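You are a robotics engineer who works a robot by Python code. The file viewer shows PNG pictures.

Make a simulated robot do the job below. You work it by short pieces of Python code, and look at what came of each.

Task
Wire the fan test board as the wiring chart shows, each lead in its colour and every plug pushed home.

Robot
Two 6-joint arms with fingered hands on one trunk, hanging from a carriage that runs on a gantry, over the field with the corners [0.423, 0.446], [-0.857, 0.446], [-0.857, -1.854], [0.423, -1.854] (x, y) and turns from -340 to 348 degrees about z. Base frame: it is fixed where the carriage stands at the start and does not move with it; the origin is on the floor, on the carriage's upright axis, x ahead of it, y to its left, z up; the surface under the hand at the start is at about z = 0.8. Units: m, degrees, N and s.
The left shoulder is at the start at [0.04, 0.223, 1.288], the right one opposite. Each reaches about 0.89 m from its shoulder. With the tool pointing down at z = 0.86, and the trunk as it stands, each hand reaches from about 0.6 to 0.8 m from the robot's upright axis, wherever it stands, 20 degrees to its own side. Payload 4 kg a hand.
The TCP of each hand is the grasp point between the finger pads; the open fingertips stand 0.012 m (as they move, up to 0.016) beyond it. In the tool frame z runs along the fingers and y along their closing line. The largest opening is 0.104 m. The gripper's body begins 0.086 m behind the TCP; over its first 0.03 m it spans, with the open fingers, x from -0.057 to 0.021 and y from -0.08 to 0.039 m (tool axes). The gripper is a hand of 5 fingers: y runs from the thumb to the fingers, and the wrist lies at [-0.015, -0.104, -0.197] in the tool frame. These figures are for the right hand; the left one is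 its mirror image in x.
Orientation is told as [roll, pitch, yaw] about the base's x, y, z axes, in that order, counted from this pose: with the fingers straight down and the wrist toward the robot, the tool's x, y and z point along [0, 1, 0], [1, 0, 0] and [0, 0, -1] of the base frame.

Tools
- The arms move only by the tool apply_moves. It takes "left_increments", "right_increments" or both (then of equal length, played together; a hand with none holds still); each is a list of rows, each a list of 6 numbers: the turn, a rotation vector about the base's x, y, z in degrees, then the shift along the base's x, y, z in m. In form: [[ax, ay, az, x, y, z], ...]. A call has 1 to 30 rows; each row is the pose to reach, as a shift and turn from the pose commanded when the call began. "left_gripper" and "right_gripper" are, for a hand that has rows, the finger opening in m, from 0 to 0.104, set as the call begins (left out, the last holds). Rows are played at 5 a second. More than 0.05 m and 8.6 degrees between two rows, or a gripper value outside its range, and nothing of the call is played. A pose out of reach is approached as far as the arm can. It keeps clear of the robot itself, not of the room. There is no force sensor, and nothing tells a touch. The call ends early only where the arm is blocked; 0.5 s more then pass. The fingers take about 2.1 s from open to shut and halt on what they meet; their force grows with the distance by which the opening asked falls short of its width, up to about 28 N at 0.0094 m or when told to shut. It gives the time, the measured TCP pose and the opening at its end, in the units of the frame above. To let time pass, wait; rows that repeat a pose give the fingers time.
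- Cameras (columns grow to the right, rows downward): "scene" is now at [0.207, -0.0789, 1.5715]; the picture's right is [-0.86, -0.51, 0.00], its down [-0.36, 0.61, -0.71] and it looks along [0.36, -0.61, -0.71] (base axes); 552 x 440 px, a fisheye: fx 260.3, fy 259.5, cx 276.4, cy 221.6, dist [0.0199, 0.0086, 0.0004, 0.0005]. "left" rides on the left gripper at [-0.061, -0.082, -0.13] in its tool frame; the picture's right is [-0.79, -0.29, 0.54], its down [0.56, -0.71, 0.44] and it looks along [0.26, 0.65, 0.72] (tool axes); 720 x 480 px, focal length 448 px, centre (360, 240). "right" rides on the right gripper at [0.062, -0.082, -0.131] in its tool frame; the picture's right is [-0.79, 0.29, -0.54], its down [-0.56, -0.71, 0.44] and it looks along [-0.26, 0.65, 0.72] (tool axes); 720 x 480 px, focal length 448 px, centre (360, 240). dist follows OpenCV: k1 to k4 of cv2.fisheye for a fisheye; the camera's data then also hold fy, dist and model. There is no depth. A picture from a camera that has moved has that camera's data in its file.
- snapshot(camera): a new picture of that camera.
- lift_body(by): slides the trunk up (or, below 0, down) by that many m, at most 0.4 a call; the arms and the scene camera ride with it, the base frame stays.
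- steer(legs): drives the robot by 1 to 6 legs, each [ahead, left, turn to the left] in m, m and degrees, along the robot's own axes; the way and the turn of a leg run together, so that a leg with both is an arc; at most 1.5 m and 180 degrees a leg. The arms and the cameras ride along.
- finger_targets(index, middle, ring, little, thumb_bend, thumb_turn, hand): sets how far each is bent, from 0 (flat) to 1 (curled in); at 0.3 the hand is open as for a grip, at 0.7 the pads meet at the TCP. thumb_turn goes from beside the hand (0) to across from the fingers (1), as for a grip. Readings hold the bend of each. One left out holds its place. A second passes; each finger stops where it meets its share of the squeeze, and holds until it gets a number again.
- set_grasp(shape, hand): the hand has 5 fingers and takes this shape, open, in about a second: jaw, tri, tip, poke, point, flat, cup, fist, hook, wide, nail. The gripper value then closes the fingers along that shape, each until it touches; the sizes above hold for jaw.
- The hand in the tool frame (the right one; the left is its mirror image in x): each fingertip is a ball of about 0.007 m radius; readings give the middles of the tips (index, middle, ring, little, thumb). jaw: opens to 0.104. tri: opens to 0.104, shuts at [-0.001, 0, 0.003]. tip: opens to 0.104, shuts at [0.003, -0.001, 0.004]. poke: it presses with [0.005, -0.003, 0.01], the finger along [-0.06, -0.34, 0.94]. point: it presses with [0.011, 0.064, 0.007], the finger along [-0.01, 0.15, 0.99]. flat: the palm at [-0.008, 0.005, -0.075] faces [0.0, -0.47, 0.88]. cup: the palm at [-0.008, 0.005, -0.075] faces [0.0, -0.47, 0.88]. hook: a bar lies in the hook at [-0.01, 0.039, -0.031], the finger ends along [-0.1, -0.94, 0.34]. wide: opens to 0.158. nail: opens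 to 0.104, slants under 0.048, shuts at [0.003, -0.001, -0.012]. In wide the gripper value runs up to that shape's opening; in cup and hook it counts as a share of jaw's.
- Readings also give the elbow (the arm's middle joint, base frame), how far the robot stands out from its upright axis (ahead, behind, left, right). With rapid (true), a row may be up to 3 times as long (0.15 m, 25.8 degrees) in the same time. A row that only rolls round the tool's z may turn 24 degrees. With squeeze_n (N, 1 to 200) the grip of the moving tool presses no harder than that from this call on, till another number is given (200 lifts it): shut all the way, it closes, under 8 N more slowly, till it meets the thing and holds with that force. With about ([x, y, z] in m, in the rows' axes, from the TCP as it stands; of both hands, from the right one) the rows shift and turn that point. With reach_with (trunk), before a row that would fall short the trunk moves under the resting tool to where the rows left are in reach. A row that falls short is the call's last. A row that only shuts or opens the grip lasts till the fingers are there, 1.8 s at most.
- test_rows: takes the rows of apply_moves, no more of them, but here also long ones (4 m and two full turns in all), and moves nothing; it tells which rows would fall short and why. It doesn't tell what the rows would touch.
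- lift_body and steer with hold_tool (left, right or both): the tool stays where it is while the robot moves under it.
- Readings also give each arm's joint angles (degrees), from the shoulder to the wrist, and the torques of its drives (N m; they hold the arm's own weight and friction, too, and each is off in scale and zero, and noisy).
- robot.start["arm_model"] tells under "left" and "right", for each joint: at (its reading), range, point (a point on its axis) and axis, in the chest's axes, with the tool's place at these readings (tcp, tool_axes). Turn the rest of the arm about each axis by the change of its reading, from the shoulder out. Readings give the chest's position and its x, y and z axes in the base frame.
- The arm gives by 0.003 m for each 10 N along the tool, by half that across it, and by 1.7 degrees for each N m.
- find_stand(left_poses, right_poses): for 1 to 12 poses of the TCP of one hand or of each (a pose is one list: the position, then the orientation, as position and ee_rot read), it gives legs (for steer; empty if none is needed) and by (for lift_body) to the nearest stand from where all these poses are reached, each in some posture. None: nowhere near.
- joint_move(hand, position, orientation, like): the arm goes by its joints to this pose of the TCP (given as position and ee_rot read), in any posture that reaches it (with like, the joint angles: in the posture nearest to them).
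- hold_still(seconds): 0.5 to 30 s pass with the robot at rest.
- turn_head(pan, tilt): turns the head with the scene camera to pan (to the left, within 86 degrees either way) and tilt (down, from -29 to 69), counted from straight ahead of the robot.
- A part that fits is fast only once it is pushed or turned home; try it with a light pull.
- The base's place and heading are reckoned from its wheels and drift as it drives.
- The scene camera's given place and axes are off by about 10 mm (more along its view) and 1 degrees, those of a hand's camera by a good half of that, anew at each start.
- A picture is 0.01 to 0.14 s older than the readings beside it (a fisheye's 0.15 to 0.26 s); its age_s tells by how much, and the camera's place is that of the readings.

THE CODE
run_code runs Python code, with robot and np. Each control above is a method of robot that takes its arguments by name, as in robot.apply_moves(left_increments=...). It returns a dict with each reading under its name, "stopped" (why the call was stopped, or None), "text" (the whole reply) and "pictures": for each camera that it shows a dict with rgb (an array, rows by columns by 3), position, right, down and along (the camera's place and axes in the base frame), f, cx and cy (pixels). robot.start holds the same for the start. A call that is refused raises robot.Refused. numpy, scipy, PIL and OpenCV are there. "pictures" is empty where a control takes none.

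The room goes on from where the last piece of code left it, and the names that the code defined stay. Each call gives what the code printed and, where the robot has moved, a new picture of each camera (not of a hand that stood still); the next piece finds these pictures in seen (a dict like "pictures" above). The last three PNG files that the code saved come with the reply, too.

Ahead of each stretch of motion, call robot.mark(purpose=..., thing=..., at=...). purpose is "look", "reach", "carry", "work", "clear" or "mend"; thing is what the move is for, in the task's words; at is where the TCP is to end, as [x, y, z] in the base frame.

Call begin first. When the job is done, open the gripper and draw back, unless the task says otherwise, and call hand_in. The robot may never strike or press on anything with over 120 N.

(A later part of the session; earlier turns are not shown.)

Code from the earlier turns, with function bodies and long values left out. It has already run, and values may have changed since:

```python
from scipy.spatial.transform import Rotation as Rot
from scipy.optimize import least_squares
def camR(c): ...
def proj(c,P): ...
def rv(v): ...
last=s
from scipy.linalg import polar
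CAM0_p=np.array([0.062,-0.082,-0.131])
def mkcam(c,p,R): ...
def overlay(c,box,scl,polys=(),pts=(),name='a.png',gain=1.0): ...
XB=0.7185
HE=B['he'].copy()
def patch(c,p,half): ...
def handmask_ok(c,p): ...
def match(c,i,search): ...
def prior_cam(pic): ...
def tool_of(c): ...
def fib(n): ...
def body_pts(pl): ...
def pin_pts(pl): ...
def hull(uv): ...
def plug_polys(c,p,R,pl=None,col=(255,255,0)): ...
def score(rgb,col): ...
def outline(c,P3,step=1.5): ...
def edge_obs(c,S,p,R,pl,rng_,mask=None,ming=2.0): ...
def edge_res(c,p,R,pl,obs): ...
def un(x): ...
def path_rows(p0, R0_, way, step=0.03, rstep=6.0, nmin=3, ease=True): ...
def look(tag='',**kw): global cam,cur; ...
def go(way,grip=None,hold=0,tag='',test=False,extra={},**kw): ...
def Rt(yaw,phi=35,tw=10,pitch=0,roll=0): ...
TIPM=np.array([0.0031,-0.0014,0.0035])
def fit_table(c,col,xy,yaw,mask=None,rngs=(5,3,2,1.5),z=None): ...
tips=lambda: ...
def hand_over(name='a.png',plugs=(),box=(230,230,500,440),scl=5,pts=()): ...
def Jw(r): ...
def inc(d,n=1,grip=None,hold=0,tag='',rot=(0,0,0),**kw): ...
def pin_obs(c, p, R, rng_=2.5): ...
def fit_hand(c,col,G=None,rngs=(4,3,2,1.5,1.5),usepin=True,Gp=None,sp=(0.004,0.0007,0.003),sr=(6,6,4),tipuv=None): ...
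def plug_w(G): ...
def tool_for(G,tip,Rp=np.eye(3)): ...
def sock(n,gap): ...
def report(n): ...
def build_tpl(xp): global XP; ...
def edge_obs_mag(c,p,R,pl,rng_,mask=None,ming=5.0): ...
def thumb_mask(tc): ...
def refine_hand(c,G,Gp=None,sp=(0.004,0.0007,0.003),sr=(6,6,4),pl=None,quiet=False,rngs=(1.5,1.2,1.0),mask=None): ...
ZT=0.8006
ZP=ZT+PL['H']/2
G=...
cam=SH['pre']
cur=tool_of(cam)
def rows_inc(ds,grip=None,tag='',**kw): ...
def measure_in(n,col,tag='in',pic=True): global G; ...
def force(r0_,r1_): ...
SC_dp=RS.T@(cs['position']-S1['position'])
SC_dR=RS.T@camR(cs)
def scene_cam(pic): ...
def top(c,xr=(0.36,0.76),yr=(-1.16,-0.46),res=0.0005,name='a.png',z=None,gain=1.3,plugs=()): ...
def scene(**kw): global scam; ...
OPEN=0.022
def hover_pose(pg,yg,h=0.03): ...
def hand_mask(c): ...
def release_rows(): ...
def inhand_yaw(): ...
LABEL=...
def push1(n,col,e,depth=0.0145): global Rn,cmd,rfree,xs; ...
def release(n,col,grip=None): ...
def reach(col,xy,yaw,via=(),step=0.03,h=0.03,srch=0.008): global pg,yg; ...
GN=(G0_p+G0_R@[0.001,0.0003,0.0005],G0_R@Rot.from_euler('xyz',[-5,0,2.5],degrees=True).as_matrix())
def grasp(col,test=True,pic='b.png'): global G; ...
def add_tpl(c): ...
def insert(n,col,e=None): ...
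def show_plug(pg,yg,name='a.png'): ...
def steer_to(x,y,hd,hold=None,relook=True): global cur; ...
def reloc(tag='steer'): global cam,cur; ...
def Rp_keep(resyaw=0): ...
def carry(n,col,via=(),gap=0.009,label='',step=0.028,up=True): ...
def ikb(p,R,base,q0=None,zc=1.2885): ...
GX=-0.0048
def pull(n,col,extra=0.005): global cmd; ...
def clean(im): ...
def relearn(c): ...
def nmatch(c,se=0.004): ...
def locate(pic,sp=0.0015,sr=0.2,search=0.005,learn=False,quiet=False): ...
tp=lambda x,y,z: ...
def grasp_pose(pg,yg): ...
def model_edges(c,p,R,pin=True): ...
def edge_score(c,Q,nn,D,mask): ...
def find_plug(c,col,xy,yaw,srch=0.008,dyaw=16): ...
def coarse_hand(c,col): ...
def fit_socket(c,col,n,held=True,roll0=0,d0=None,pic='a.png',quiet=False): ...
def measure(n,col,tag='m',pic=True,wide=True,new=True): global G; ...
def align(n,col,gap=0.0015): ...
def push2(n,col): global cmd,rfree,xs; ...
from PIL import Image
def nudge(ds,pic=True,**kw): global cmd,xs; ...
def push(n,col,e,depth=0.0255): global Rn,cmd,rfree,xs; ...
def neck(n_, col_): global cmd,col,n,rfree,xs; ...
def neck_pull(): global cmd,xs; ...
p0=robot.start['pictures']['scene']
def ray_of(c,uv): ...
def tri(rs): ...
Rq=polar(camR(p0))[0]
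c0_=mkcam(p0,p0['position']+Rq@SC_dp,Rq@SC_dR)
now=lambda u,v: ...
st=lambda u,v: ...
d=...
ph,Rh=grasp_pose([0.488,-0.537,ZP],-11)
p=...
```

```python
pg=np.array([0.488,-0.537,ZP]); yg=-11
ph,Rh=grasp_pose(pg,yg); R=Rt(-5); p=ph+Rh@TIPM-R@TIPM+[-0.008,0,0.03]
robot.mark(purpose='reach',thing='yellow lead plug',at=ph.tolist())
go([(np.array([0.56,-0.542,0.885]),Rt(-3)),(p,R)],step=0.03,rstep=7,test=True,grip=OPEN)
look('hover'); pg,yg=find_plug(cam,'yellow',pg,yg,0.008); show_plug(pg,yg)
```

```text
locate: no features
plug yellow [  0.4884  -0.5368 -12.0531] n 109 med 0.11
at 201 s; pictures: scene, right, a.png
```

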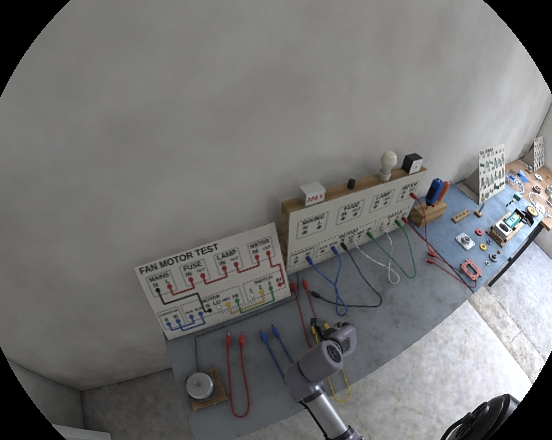

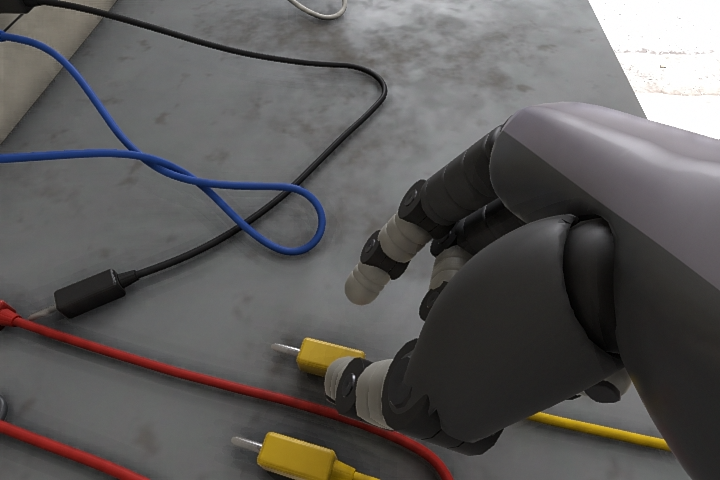

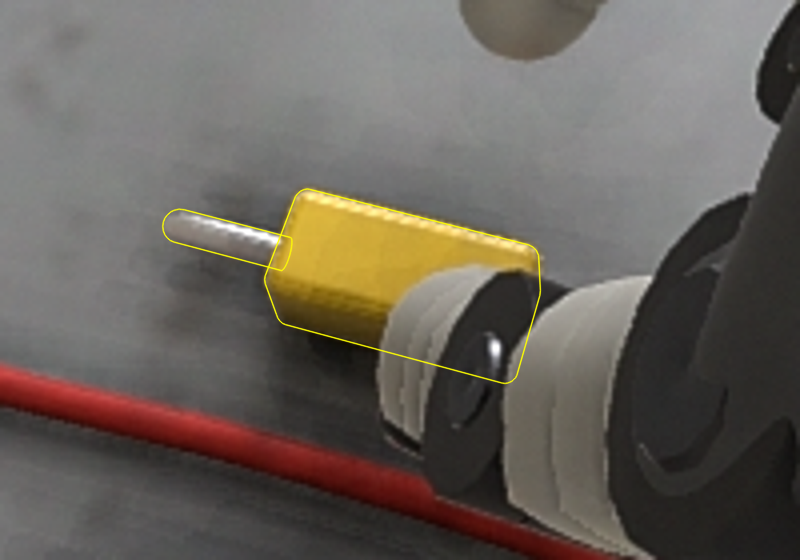

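```python
def on_z(c,uv,z):
    p,d=ray_of(c,uv); return p+d*(z-p[2])/d[2]
Rq=rv([0,0,yg])
for uv in [(250,391),(300,404),(340,417),(400,439)]:
    print(np.round((on_z(cam,uv,ZT+0.002)-pg)@Rq*1e3,1))
pgr,Rh=grasp_pose(pg,yg); print(np.round((np.array(last['right_fingertips'])[[0,4]]@Rh.T+pgr-pg)@Rq*1e3,1))
```

```text
[29.8 20.1 -4. ]
[ 7.4 19.7 -4. ]
[-10.1  20.2  -4. ]
[-35.5  22.   -4. ]
[[ -3.8 -20.4   2.8]
 [ -6.3  17.9   3.5]]
at 201 s; pictures: none, as the robot has not moved
```

```python
def grasp(col,test=True,pic='b.png',grip=None,side=0.0,back=-0.002):
    global G
    pgr,Rh=grasp_pose(pg,yg); Rp=rv([0,0,yg]); s=Rp@[0,side,0]
    go([(pgr+s+Rp@[back,0,0.012],Rh),(pgr+s,Rh)],step=0.009,test=test,grip=grip)
    look('down',quiet=True); e=pgr-cur[0]
    try:
        p2,y2=find_plug(cam,col,pg,yg,0.003,4); e2=grasp_pose(p2,yg)[0]-cur[0]
        if np.linalg.norm(e2-e)<0.004: e=e2
    except Exception as ex: print('no refit',ex)
    print('down err mm',np.round(-e*1e3,1),'n',cam['n'])
    e=np.clip(e,-0.003,0.003); e[2]=np.clip(e[2],-0.002,0.001)
    rows_inc([e]*4,grip=0.0,squeeze_n=12)
    look('pinch',quiet=True); print('w',last['right_gripper_width'],'tips z',tips()[:,2],last['right_fingertips'][4])
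    G=GN; hand_over(box=(230,270,420,400),scl=4,name=pic)
    return 0.004<last['right_gripper_width']<0.016
if grasp('yellow',grip=0.018,side=-0.001,back=0.0):
    e=carry('MID','yellow',via=[(0.487,-0.545,0.84,-7),(0.52,-0.62,0.905,-4),(0.59,-0.76,0.92),(0.64,-0.81,0.893)],up=False)
    scene(name='c.png',xr=(0.26,0.76),yr=(-1.0,-0.3))
```

```text
plug yellow [  0.4887  -0.5354 -12.4683] n 122 med 0.19
down err mm [-0.6 -2.   0.5] n 0
w 0.0051 tips z [0.8126 0.811 ] [-0.0014, -0.0124, 0.0029]
w 0.0045 [-0.004, -0.0116, 0.0025] q [16.6, 33.3, 0.0, 69.4, -8.3, -68.3, 120.2]
locate n=12/12 rms 0.18 shift mm [-0.9 -1.   1.4] deg [-0.12 -0.   -0.04] sd [0.19 0.1  0.2 ] ['MID', 'S2']
in hand yellow mm [-0.7  2.  -2.1] deg(roll,pitch,yaw) [-6.9 -5.8 15.8] tip mm [-1.9  9.8  0.2] sd tip [0.1  0.31 0.79] sd rot [1.7 1.  0.4] n 50 7 med 0.32
refined mm [-0.7  1.6 -1.7] rpy [-11.9  -2.6  15.7] tip mm [-1.8  9.3 -1.2] sd tip [0.09 0.37 0.98] n 81 7 med 0.40 tipres -2.3
tip - socket mm [-13.32   6.75  -4.8 ] plug rpy [-12.2  -0.3  14. ]
camera to board 56.0 mm
at 208 s; pictures: scene, right, b.png, a.png, c.png
```

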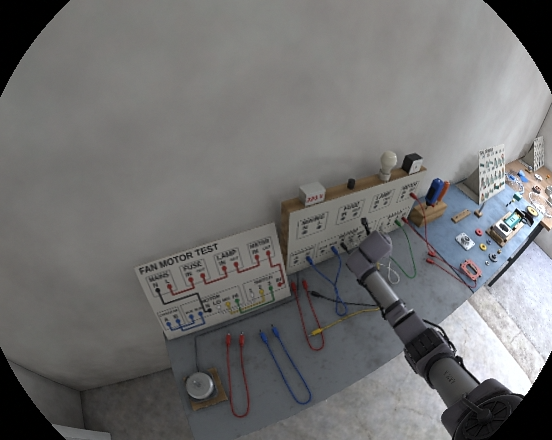

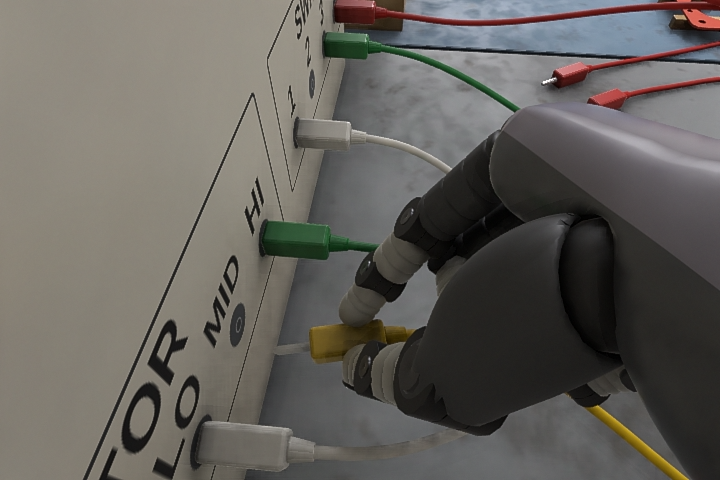

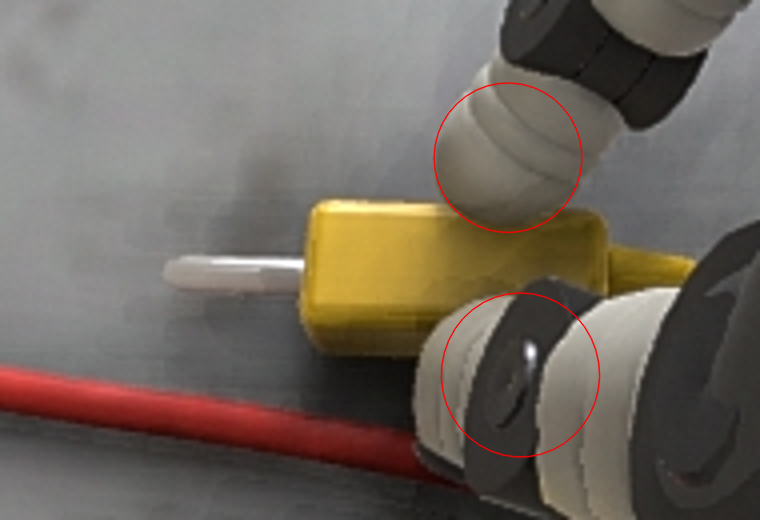

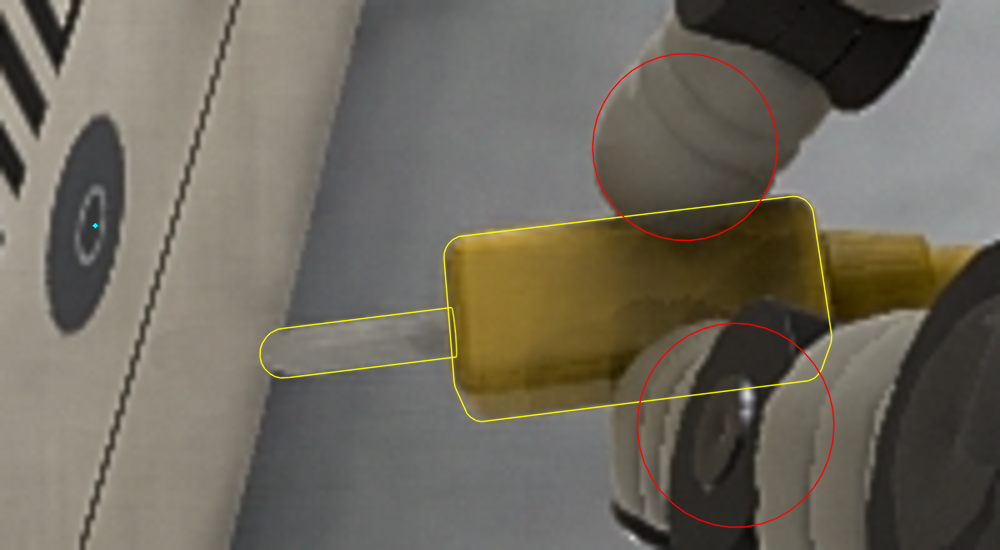

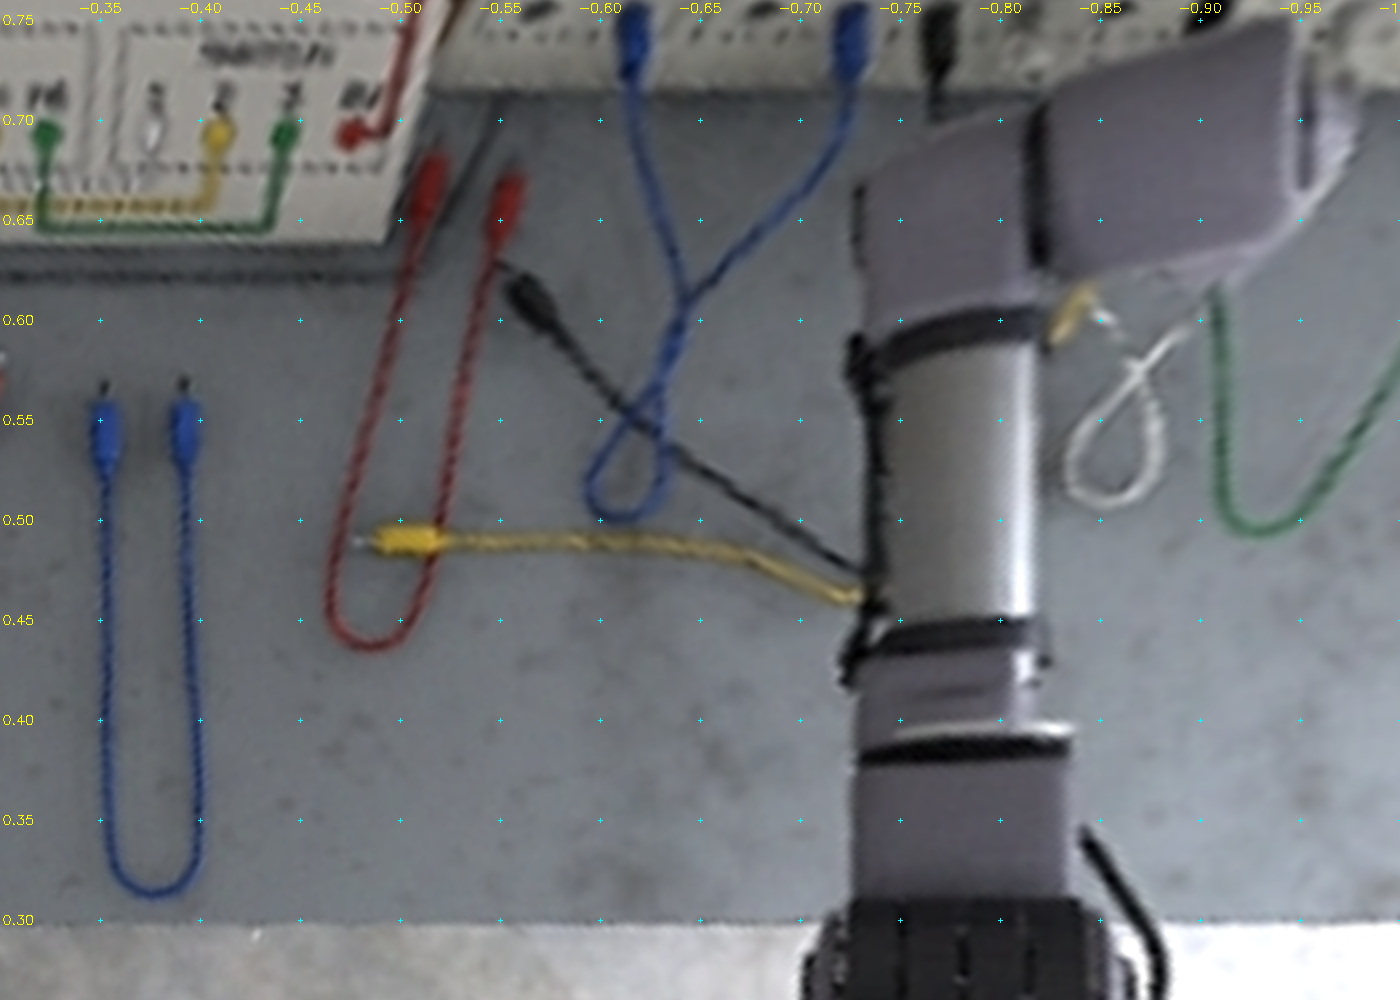

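```python
p_,R_=plug_w(G); print(np.round((tips()-p_)@R_*1e3,1)); print(np.round((tips()-p_)*1e3,1))
print(np.round((np.array([GN[0]]*2)*0+(np.array([[0.005,0.0095,0.0036],[0.0002,-0.0106,0.0035]])-GN[0])@GN[1])*1e3,1))
overlay(cam,(250,290,430,390),6,[],name='a.png',gain=1.8);
```

```text
[[ -4.9 -11.2   2.9]
 [ -5.9   9.9   4.6]]
[[ -2.3 -11.2   5.2]
 [ -8.4   8.9   2.4]]
[[ -6.  -12.3   1.1]
 [ -6.2   8.4   2.3]]
at 208 s; pictures: a.png
```

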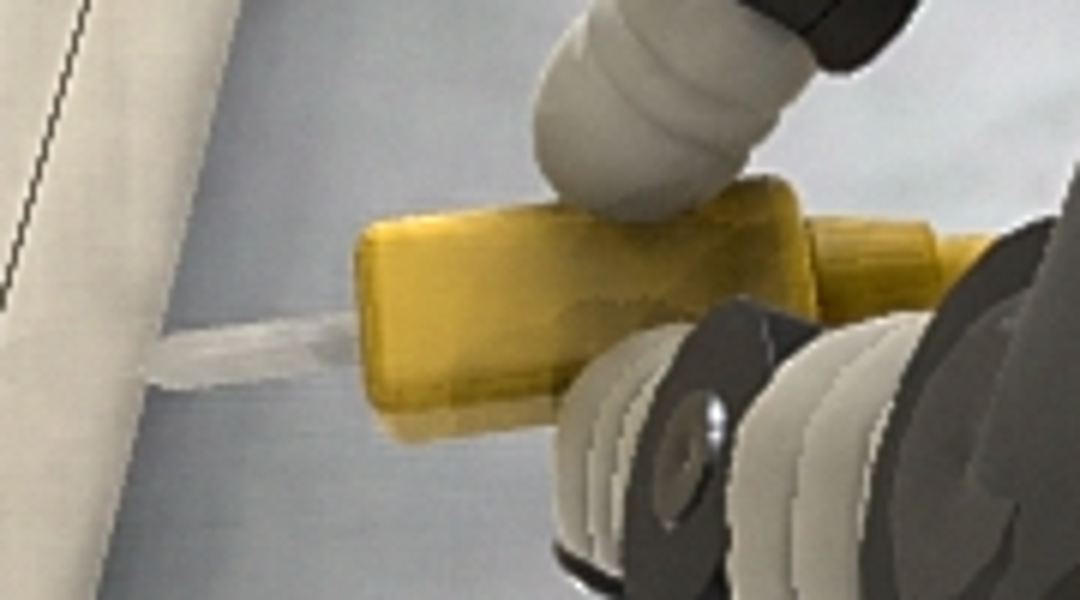

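```python
def align(n,col,gap=0.0015,clear=0.021):
    R=plug_w(G)[1]; roll=Rot.from_matrix(R).as_euler('xyz',degrees=True)[0]; best=None
    e0=Rot.from_matrix(R).as_euler('xyz',degrees=True)
    for yw in np.arange(-3,15,0.5):
        for pt in np.arange(-8,4,0.5):
            Rp=Rot.from_euler('xyz',[roll,pt,yw],degrees=True).as_matrix(); pf,Rf=tool_for(G,sock(n,gap),Rp)
            c=XB-(pf+Rf@(CAM0_p+HE[:3]))[0]-gap-0.0143-0.006
            v=(yw/4)**2+(pt/3.5)**2+0.01*((yw-e0[2])**2+(pt-e0[1])**2)+max(0,clear-c)*2000
            if best is None or v<best[0]: best=(v,Rp,yw,pt,c)
    print('aim yaw %.1f pitch %.1f clear %.1f'%(best[2],best[3],best[4]*1e3))
    pf,Rf=tool_for(G,sock(n,gap),best[1])
    robot.mark(purpose='work',thing='%s plug into its socket %s'%(col,LABEL[n]),at=(pf+[0.016,0,0]).tolist())
    big=np.linalg.norm((pf-cur[0])[1:])>0.004
    go(([(pf*0.8+cur[0]*0.2-[0.002,0,0],Rf)] if big else [])+[(pf,Rf)],step=0.005,rstep=3,hold=0)
    return measure(n,col)
e=align('MID','yellow')
```

```text
aim yaw 4.0 pitch -4.0 clear 21.0
locate n=10/10 rms 0.11 shift mm [-0.9 -0.8 -0.4] deg [-0.01 -0.04  0.01] sd [0.19 0.1  0.22] ['MID', 'S2']
in hand yellow mm [-0.8  1.1 -2.9] deg(roll,pitch,yaw) [-13.2  -2.5  15.5] tip mm [-1.8  8.7 -2.5] sd tip [0.12 0.25 0.64] sd rot [0.7 0.9 0.3] n 54 7 med 0.56
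refined mm [-0.9  1.6 -1.9] rpy [-11.6  -0.2  15.2] tip mm [-1.9  8.9 -2.5] sd tip [0.08 0.21 0.51] n 87 7 med 0.34 tipres -0.2
tip - socket mm [-0.21 -1.27 -1.41] plug rpy [-11.4  -2.1   3.4]
camera to board 42.5 mm
at 209 s; pictures: scene, right, a.png
```

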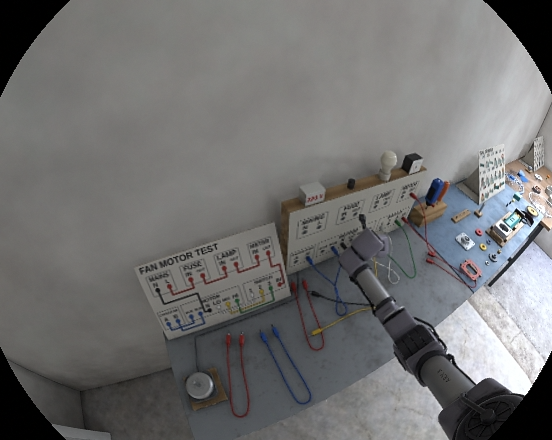

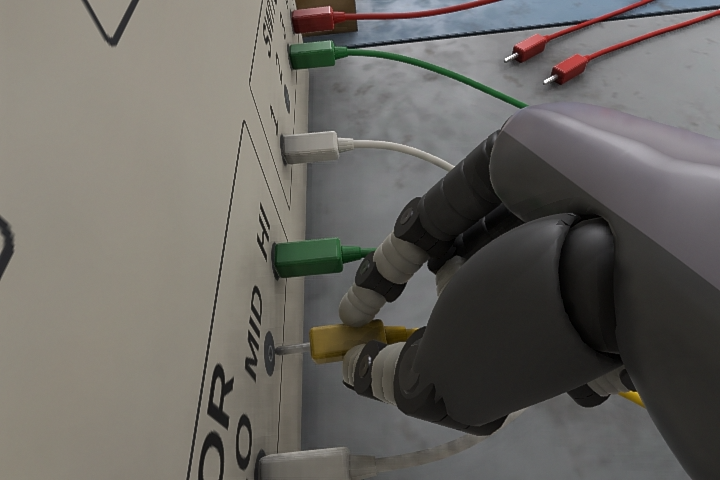

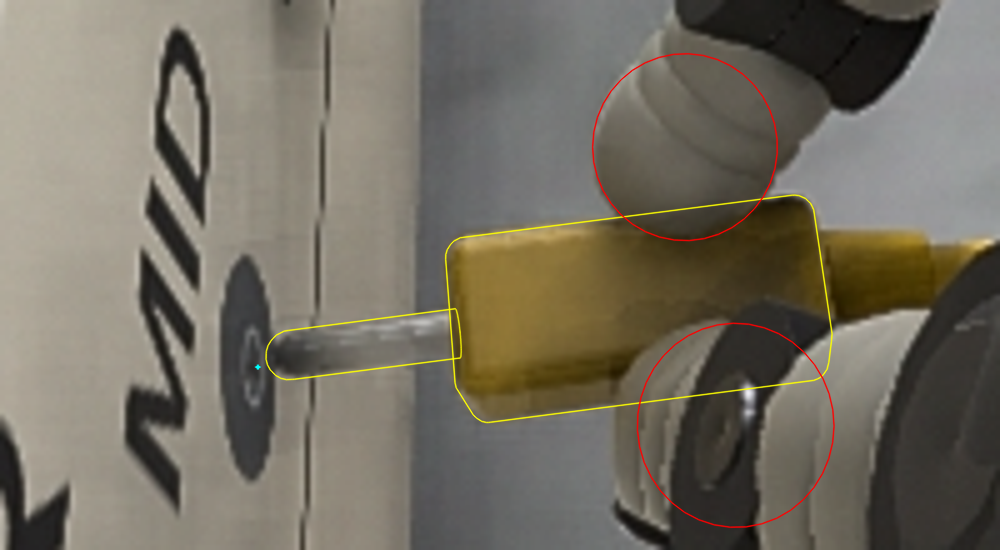

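```python
x=push('MID','yellow',np.array([-0.0002,-0.0011,-0.0010]))
if x[0]<0.0004: x=pull('MID','yellow')
```

```text
tips at start [[-32.5, -13.6, 2.6], [-34.8, 7.3, -0.3]]
F [12.4  2.3 -1.1] tips [[-32.8, -15.2, 3.0], [-36.0, 6.2, -0.4]]
socket MID yellow gap mm -0.29 rpy [-5.  -1.8  1.8] n 89 feat 5
camera to board 23.2 mm lag [8.  1.6 0.6] tips [[-15.2, -11.3, 5.7], [-18.4, 10.1, 2.2]]
socket MID yellow gap mm -0.29 rpy [-8.5 -1.7 -1.4] n 86 feat 6
pull F [-5.9  1.9  2.8]
at 212 s; pictures: scene, right, a.png, b.png
```

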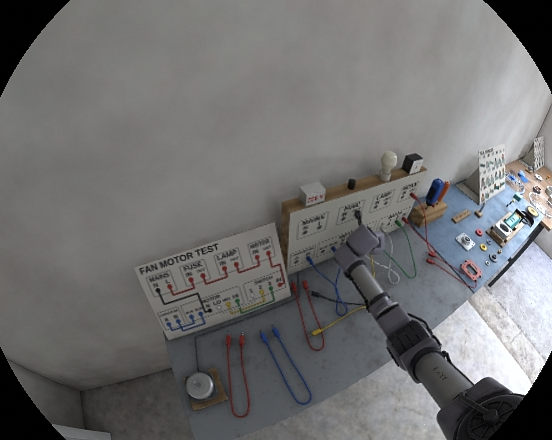

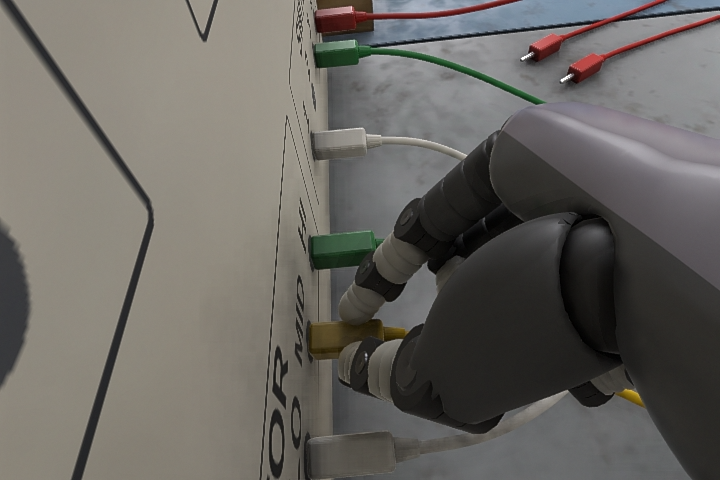

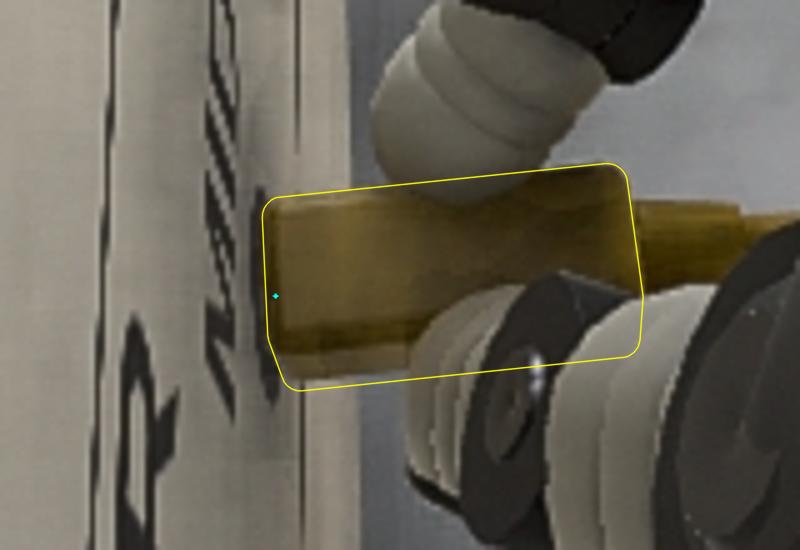

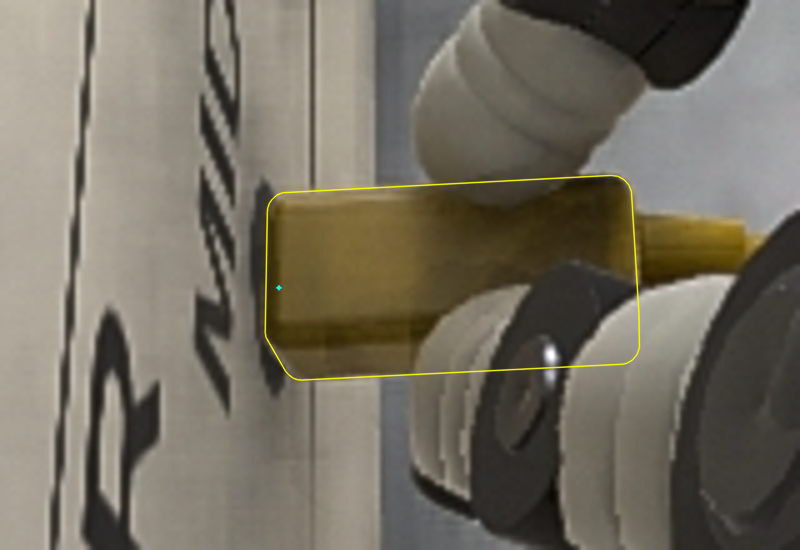

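```python
release('MID','yellow')
scene(name='a.png',xr=(0.38,0.72),yr=(-0.8,-0.4),res=0.0004)
for b in [(0.04,-0.253,10)]:
    for yw in (90,75,60):
        print(yw,ikb(*grasp_pose([0.49,-0.505,ZP],yw),b),ikb(*hover_pose([0.49,-0.505,ZP],yw),b))
ph,Rh=hover_pose([0.49,-0.505,ZP],90)
way=[(np.array([0.58,-0.72,0.92]),Rt(25)),(np.array([0.51,-0.58,0.89]),Rt(70)),(ph,Rh)]
print(robot.test_rows(right_increments=path_rows(*cur,way,rstep=7))['text'])
print(robot.start['arm_model']['right'])
```

```text
socket MID yellow gap mm -0.38 rpy [-7.4 -4.8  0.5] n 131 feat 13
90 ([-23, 37, 0, 114, 44, -44, 39], np.True_, 30) ([-26, 46, 0, 118, 46, -41, 47], np.True_, 26)
75 ([-25, 29, 0, 117, 23, -44, 58], np.True_, 27) ([-29, 37, 0, 121, 23, -44, 67], np.True_, 23)
60 ([-26, 19, 0, 118, 4, -48, 73], np.True_, 26) ([-28, 25, 0, 124, 5, -51, 79], np.True_, 20)
every row is in reach
right fingertips at the last pose, as now bent (base frame): [[0.508, -0.519, 0.841], [0.487, -0.562, 0.878], [0.481, -0.579, 0.876], [0.477, -0.595, 0.872], [0.471, -0.522, 0.841]]
{'at': [51.56, 98.8, 0.0, 123.93, -74.63, 97.22, -146.22], 'range': [[-66.0, 170.0], [-23.0, 147.0], [0.0, 0.0], [2.0, 144.0], [-164.0, 164.0], [-115.0, 115.0], [-172.0, 172.0]], 'point': [[0.04, -0.1523, 0.0], [0.04, -0.223, 0.0], [0.0276, -0.325, 0.0098], [0.0176, -0.5631, 0.0565], [0.0827, -0.5334, 0.1311], [0.1773, -0.3655, 0.2355], [0.2104, -0.3655, 0.1916]], 'axis': [[0.0, -1.0, 0.0], [-0.6217, 0.0, -0.7833], [0.0, 0.0, 0.0], [-0.7741, 0.153, 0.6143], [0.5827, 0.5516, 0.5968], [-0.4439, 0.8312, -0.3348], [0.6021, 0.0, -0.7984]], 'slides': [False, False, False, False, False, False, False], 'tcp': [0.2818, -0.3505, 0.0383], 'tool_axes': [[0.0, 1.0, 0.0], [1.0, 0.0, 0.0004], [0.0004, 0.0, -1.0]]}
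at 214 s; pictures: scene, right, c.png, a.png
```

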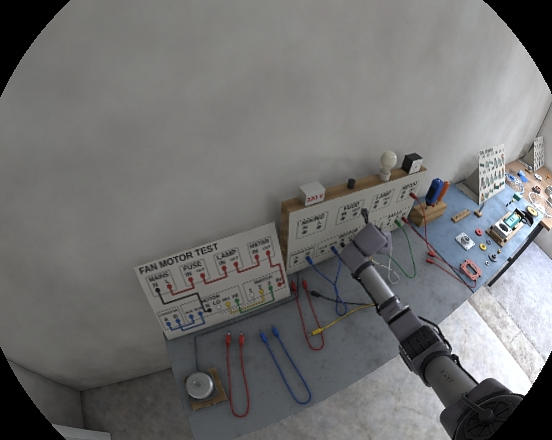

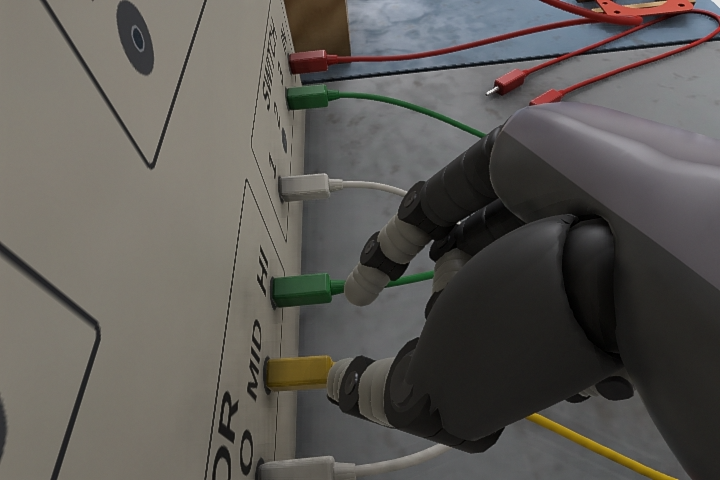

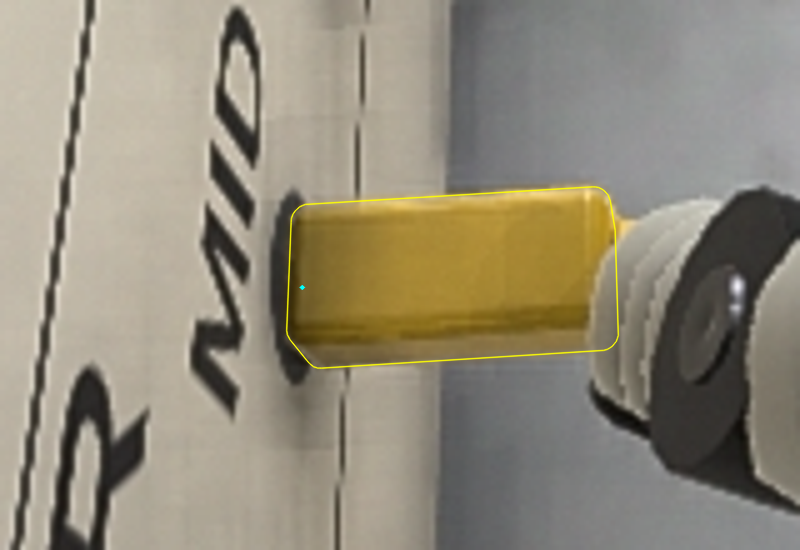

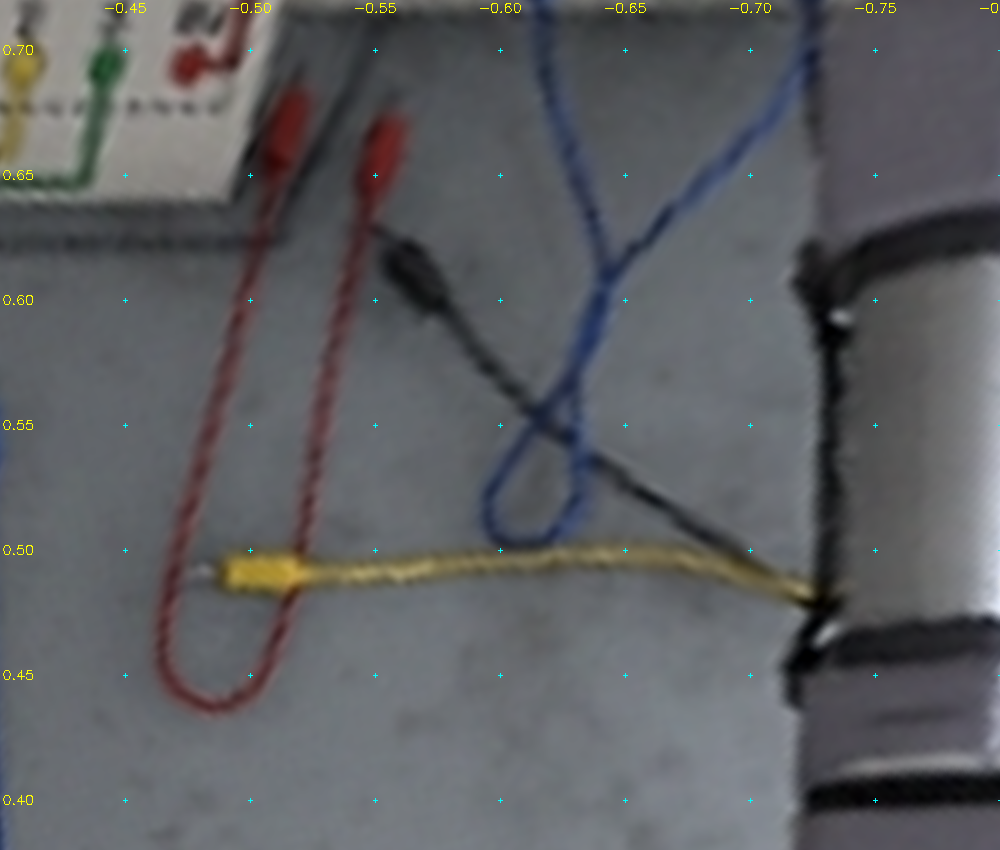

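```python
reach('yellow',[0.491,-0.503],88,via=[(0.61,-0.76,0.925,12),(0.52,-0.59,0.90,65)])
Rq=rv([0,0,yg]); Image.fromarray(cam['rgb']).save('b.png')
```

```text
q [-24.9, 43.1, 0.0, 118.8, 41.7, -42.8, 48.8]
locate: no features
plug yellow [ 0.4896 -0.5016 88.7534] n 122 med 0.30
at 218 s; pictures: scene, right, a.png, b.png
```

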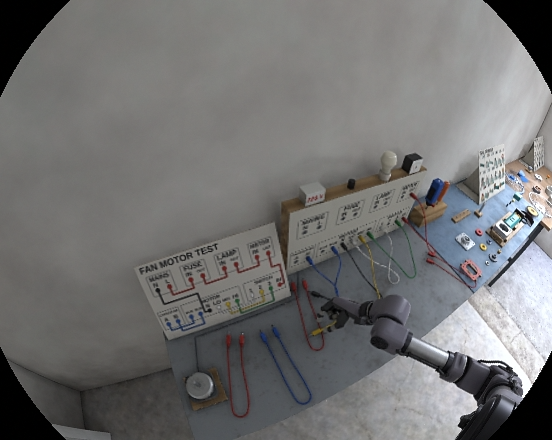

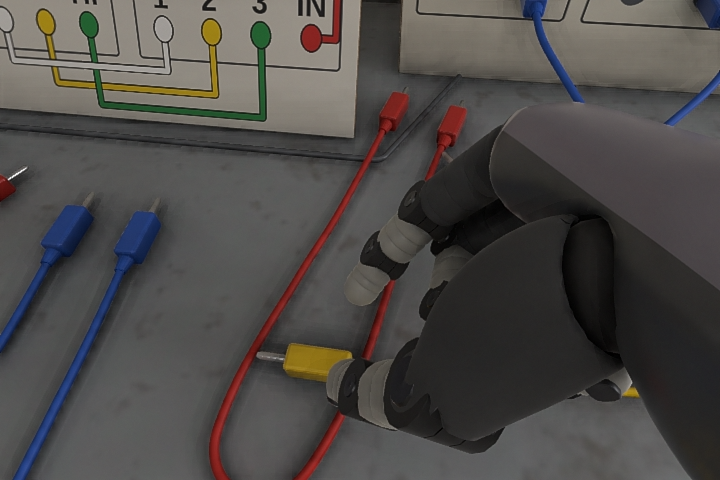

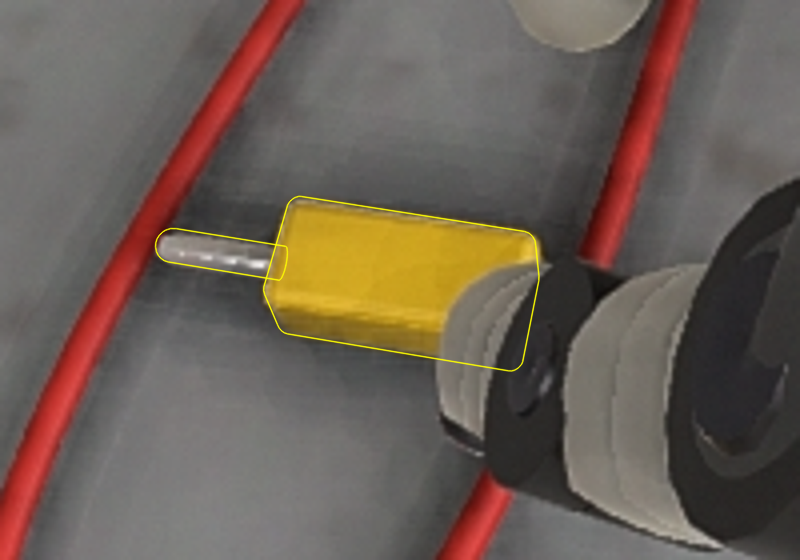

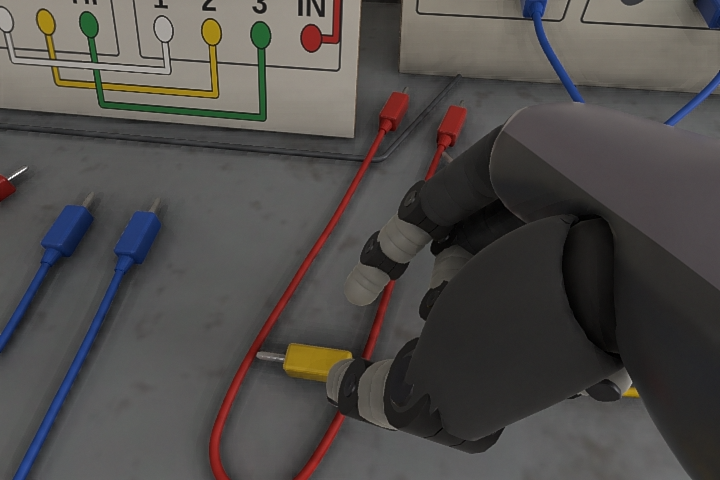

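```python
for uv in [(378,325),(369,355),(337,420)]:
    print(np.round((on_z(cam,uv,ZT+0.002)-pg)@Rq*1e3,1))
GX0=GX; GX=-0.0035
ok=grasp('yellow',back=0.0); GX=GX0
if ok:
    robot.mark(purpose='carry',thing='yellow lead plug to SWITCH 2',at=tool_for(G,sock('S2',0.009))[0].tolist())
    go([(cur[0]+[0,-0.003,0.03],cur[1]),(np.array([0.51,-0.56,0.905]),Rt(60)),(np.array([0.56,-0.665,0.93]),Rt(5))],step=0.028,rstep=7,test=True)
    look('lift',quiet=True); print(last['right_gripper_width'])
    scene(name='c.png',xr=(0.26,0.76),yr=(-1.1,-0.3))
```

```text
[-22.7 -24.   -4. ]
[-20.9  -9.   -4. ]
[-12.6  20.6  -4. ]
plug yellow [ 0.4902 -0.5008 89.4582] n 140 med 0.23
down err mm [-0.2  0.8  0.3] n 0
w 0.0071 tips z [0.8087 0.8086] [-0.0003, -0.0129, 0.0028]
0.0062
at 226 s; pictures: scene, right, b.png, c.png
```

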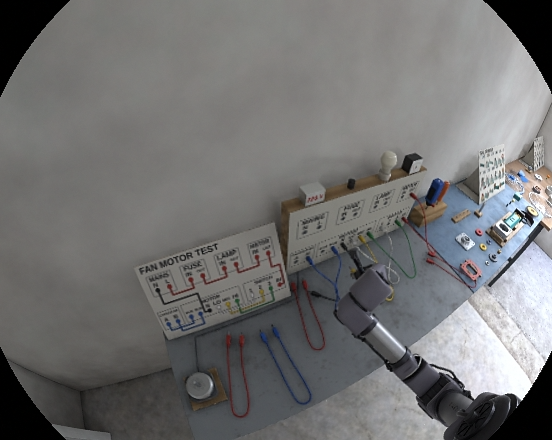

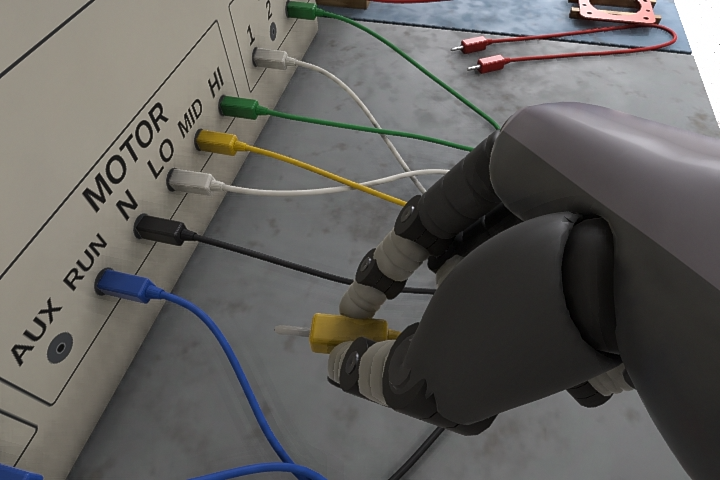

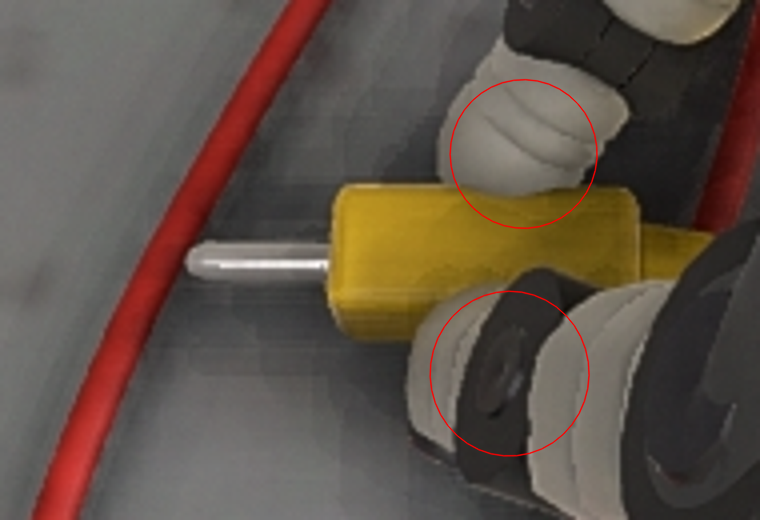

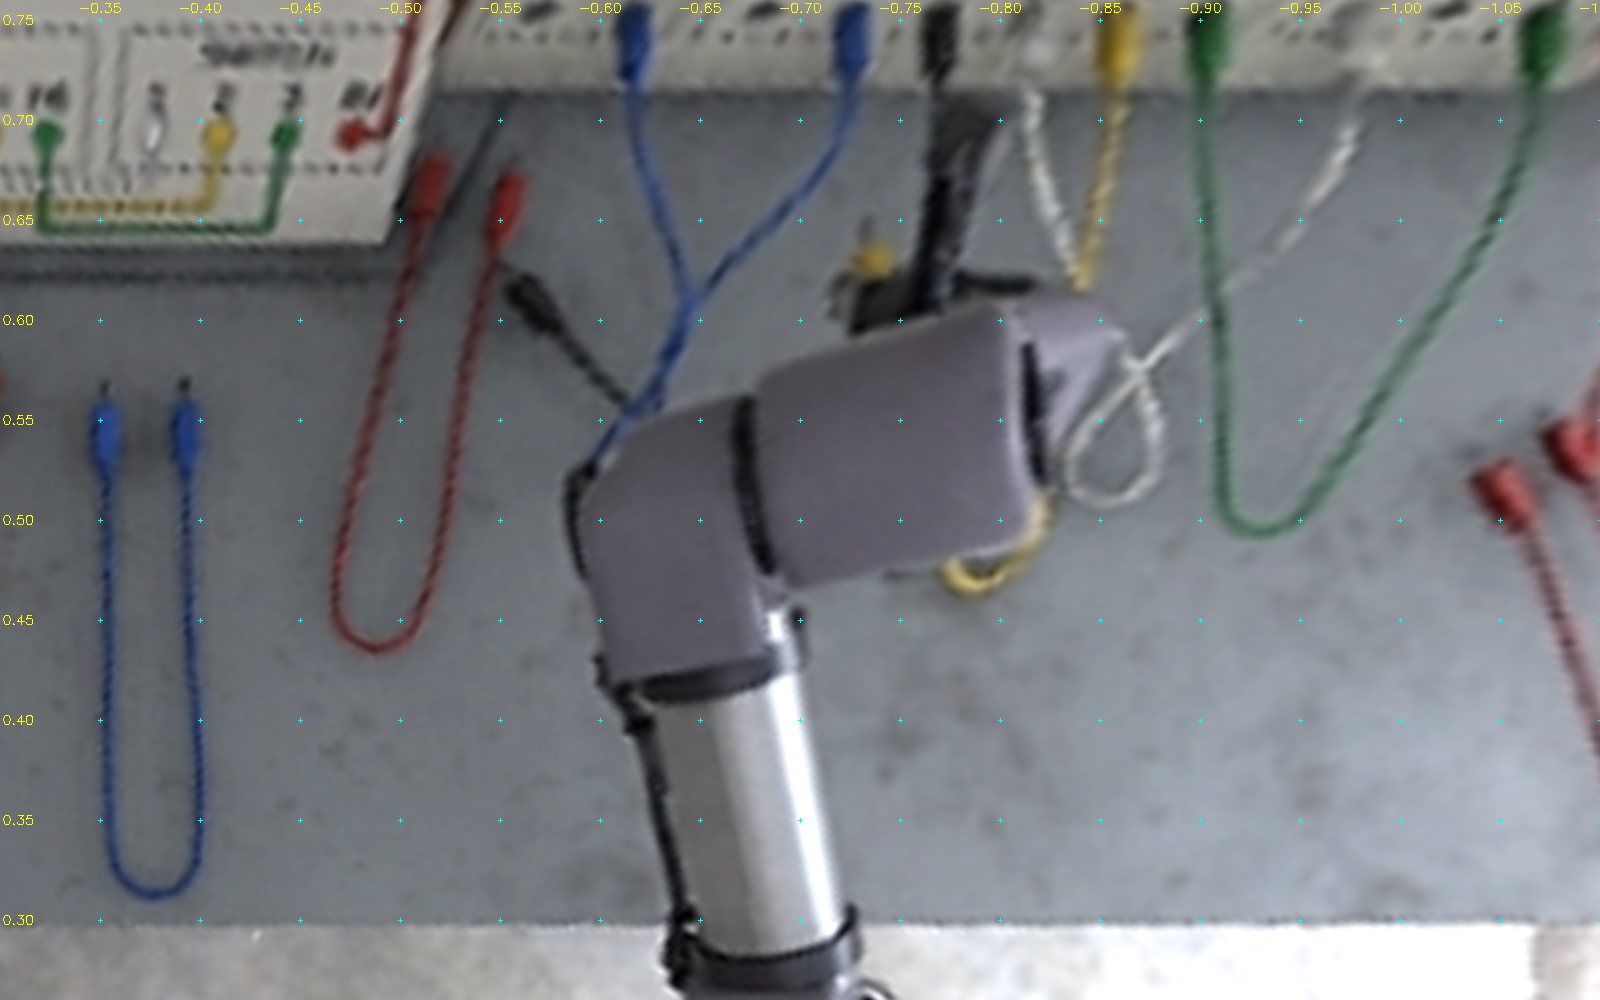

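```python
steer_to(0.04,-0.545,10); print(cur[0])
G=refine_hand(cam,fit_hand(cam,'yellow',coarse_hand(cam,'yellow'),rngs=(2.5,2,1.5),sr=(8,4,10)),sr=(8,2.5,10))
e=carry('S2','yellow',via=[(0.625,-0.963,0.90)],up=False)
scene(name='c.png',xr=(0.26,0.76),yr=(-1.2,-0.5));
```

```text
base [0.0401, -0.5483, 10.1] q [-4.0, 27.0, 0.0, 115.7, -13.7, -93.3, 119.9]
locate n=11/11 rms 0.20 shift mm [-1.6 -1.4  0.8] deg [0.11 0.13 0.12] sd [0.82 0.73 0.65] ['S2']
OFF [-0.5 -1.2 -1.2] 0.21
[ 0.5625 -0.9595  0.9304]
in hand yellow mm [-1.5  0.5  0.7] deg(roll,pitch,yaw) [-7.3 -2.1  3.4] tip mm [-1.6  2.3  1.6] sd tip [0.11 0.22 0.48] sd rot [0.7 0.7 0.3] n 73 7 med 0.64
refined mm [-1.7  1.   2.1] rpy [-6.9 -0.7  3.8] tip mm [-1.8  2.9  2.3] sd tip [0.08 0.19 0.41] n 101 7 med 0.68 tipres 0.2
w 0.0065 [0.0013, -0.0128, 0.0028] q [16.9, 17.0, 0.0, 79.3, -24.7, -79.8, 122.3]
locate n=9/9 rms 0.26 shift mm [ 1.4 -0.2  0.9] deg [ 0.13 -0.04  0.06] sd [0.29 0.25 0.25] ['S2']
in hand yellow mm [-1.3 -0.1 -0.1] deg(roll,pitch,yaw) [-6.9 -3.9  3. ] tip mm [-1.5  1.5  1.7] sd tip [0.11 0.24 0.54] sd rot [0.8 0.7 0.3] n 73 7 med 0.67
refined mm [-1.7  0.5  1.4] rpy [-5.1  0.2  2.5] tip mm [-1.7  1.7  1.3] sd tip [0.07 0.27 0.61] n 104 7 med 0.60 tipres -2.8
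tip - socket mm [-9.39 -1.12 -1.94] plug rpy [-5.   0.8  0.2]
camera to board 51.8 mm
at 230 s; pictures: scene, right, left, a.png, c.png
```

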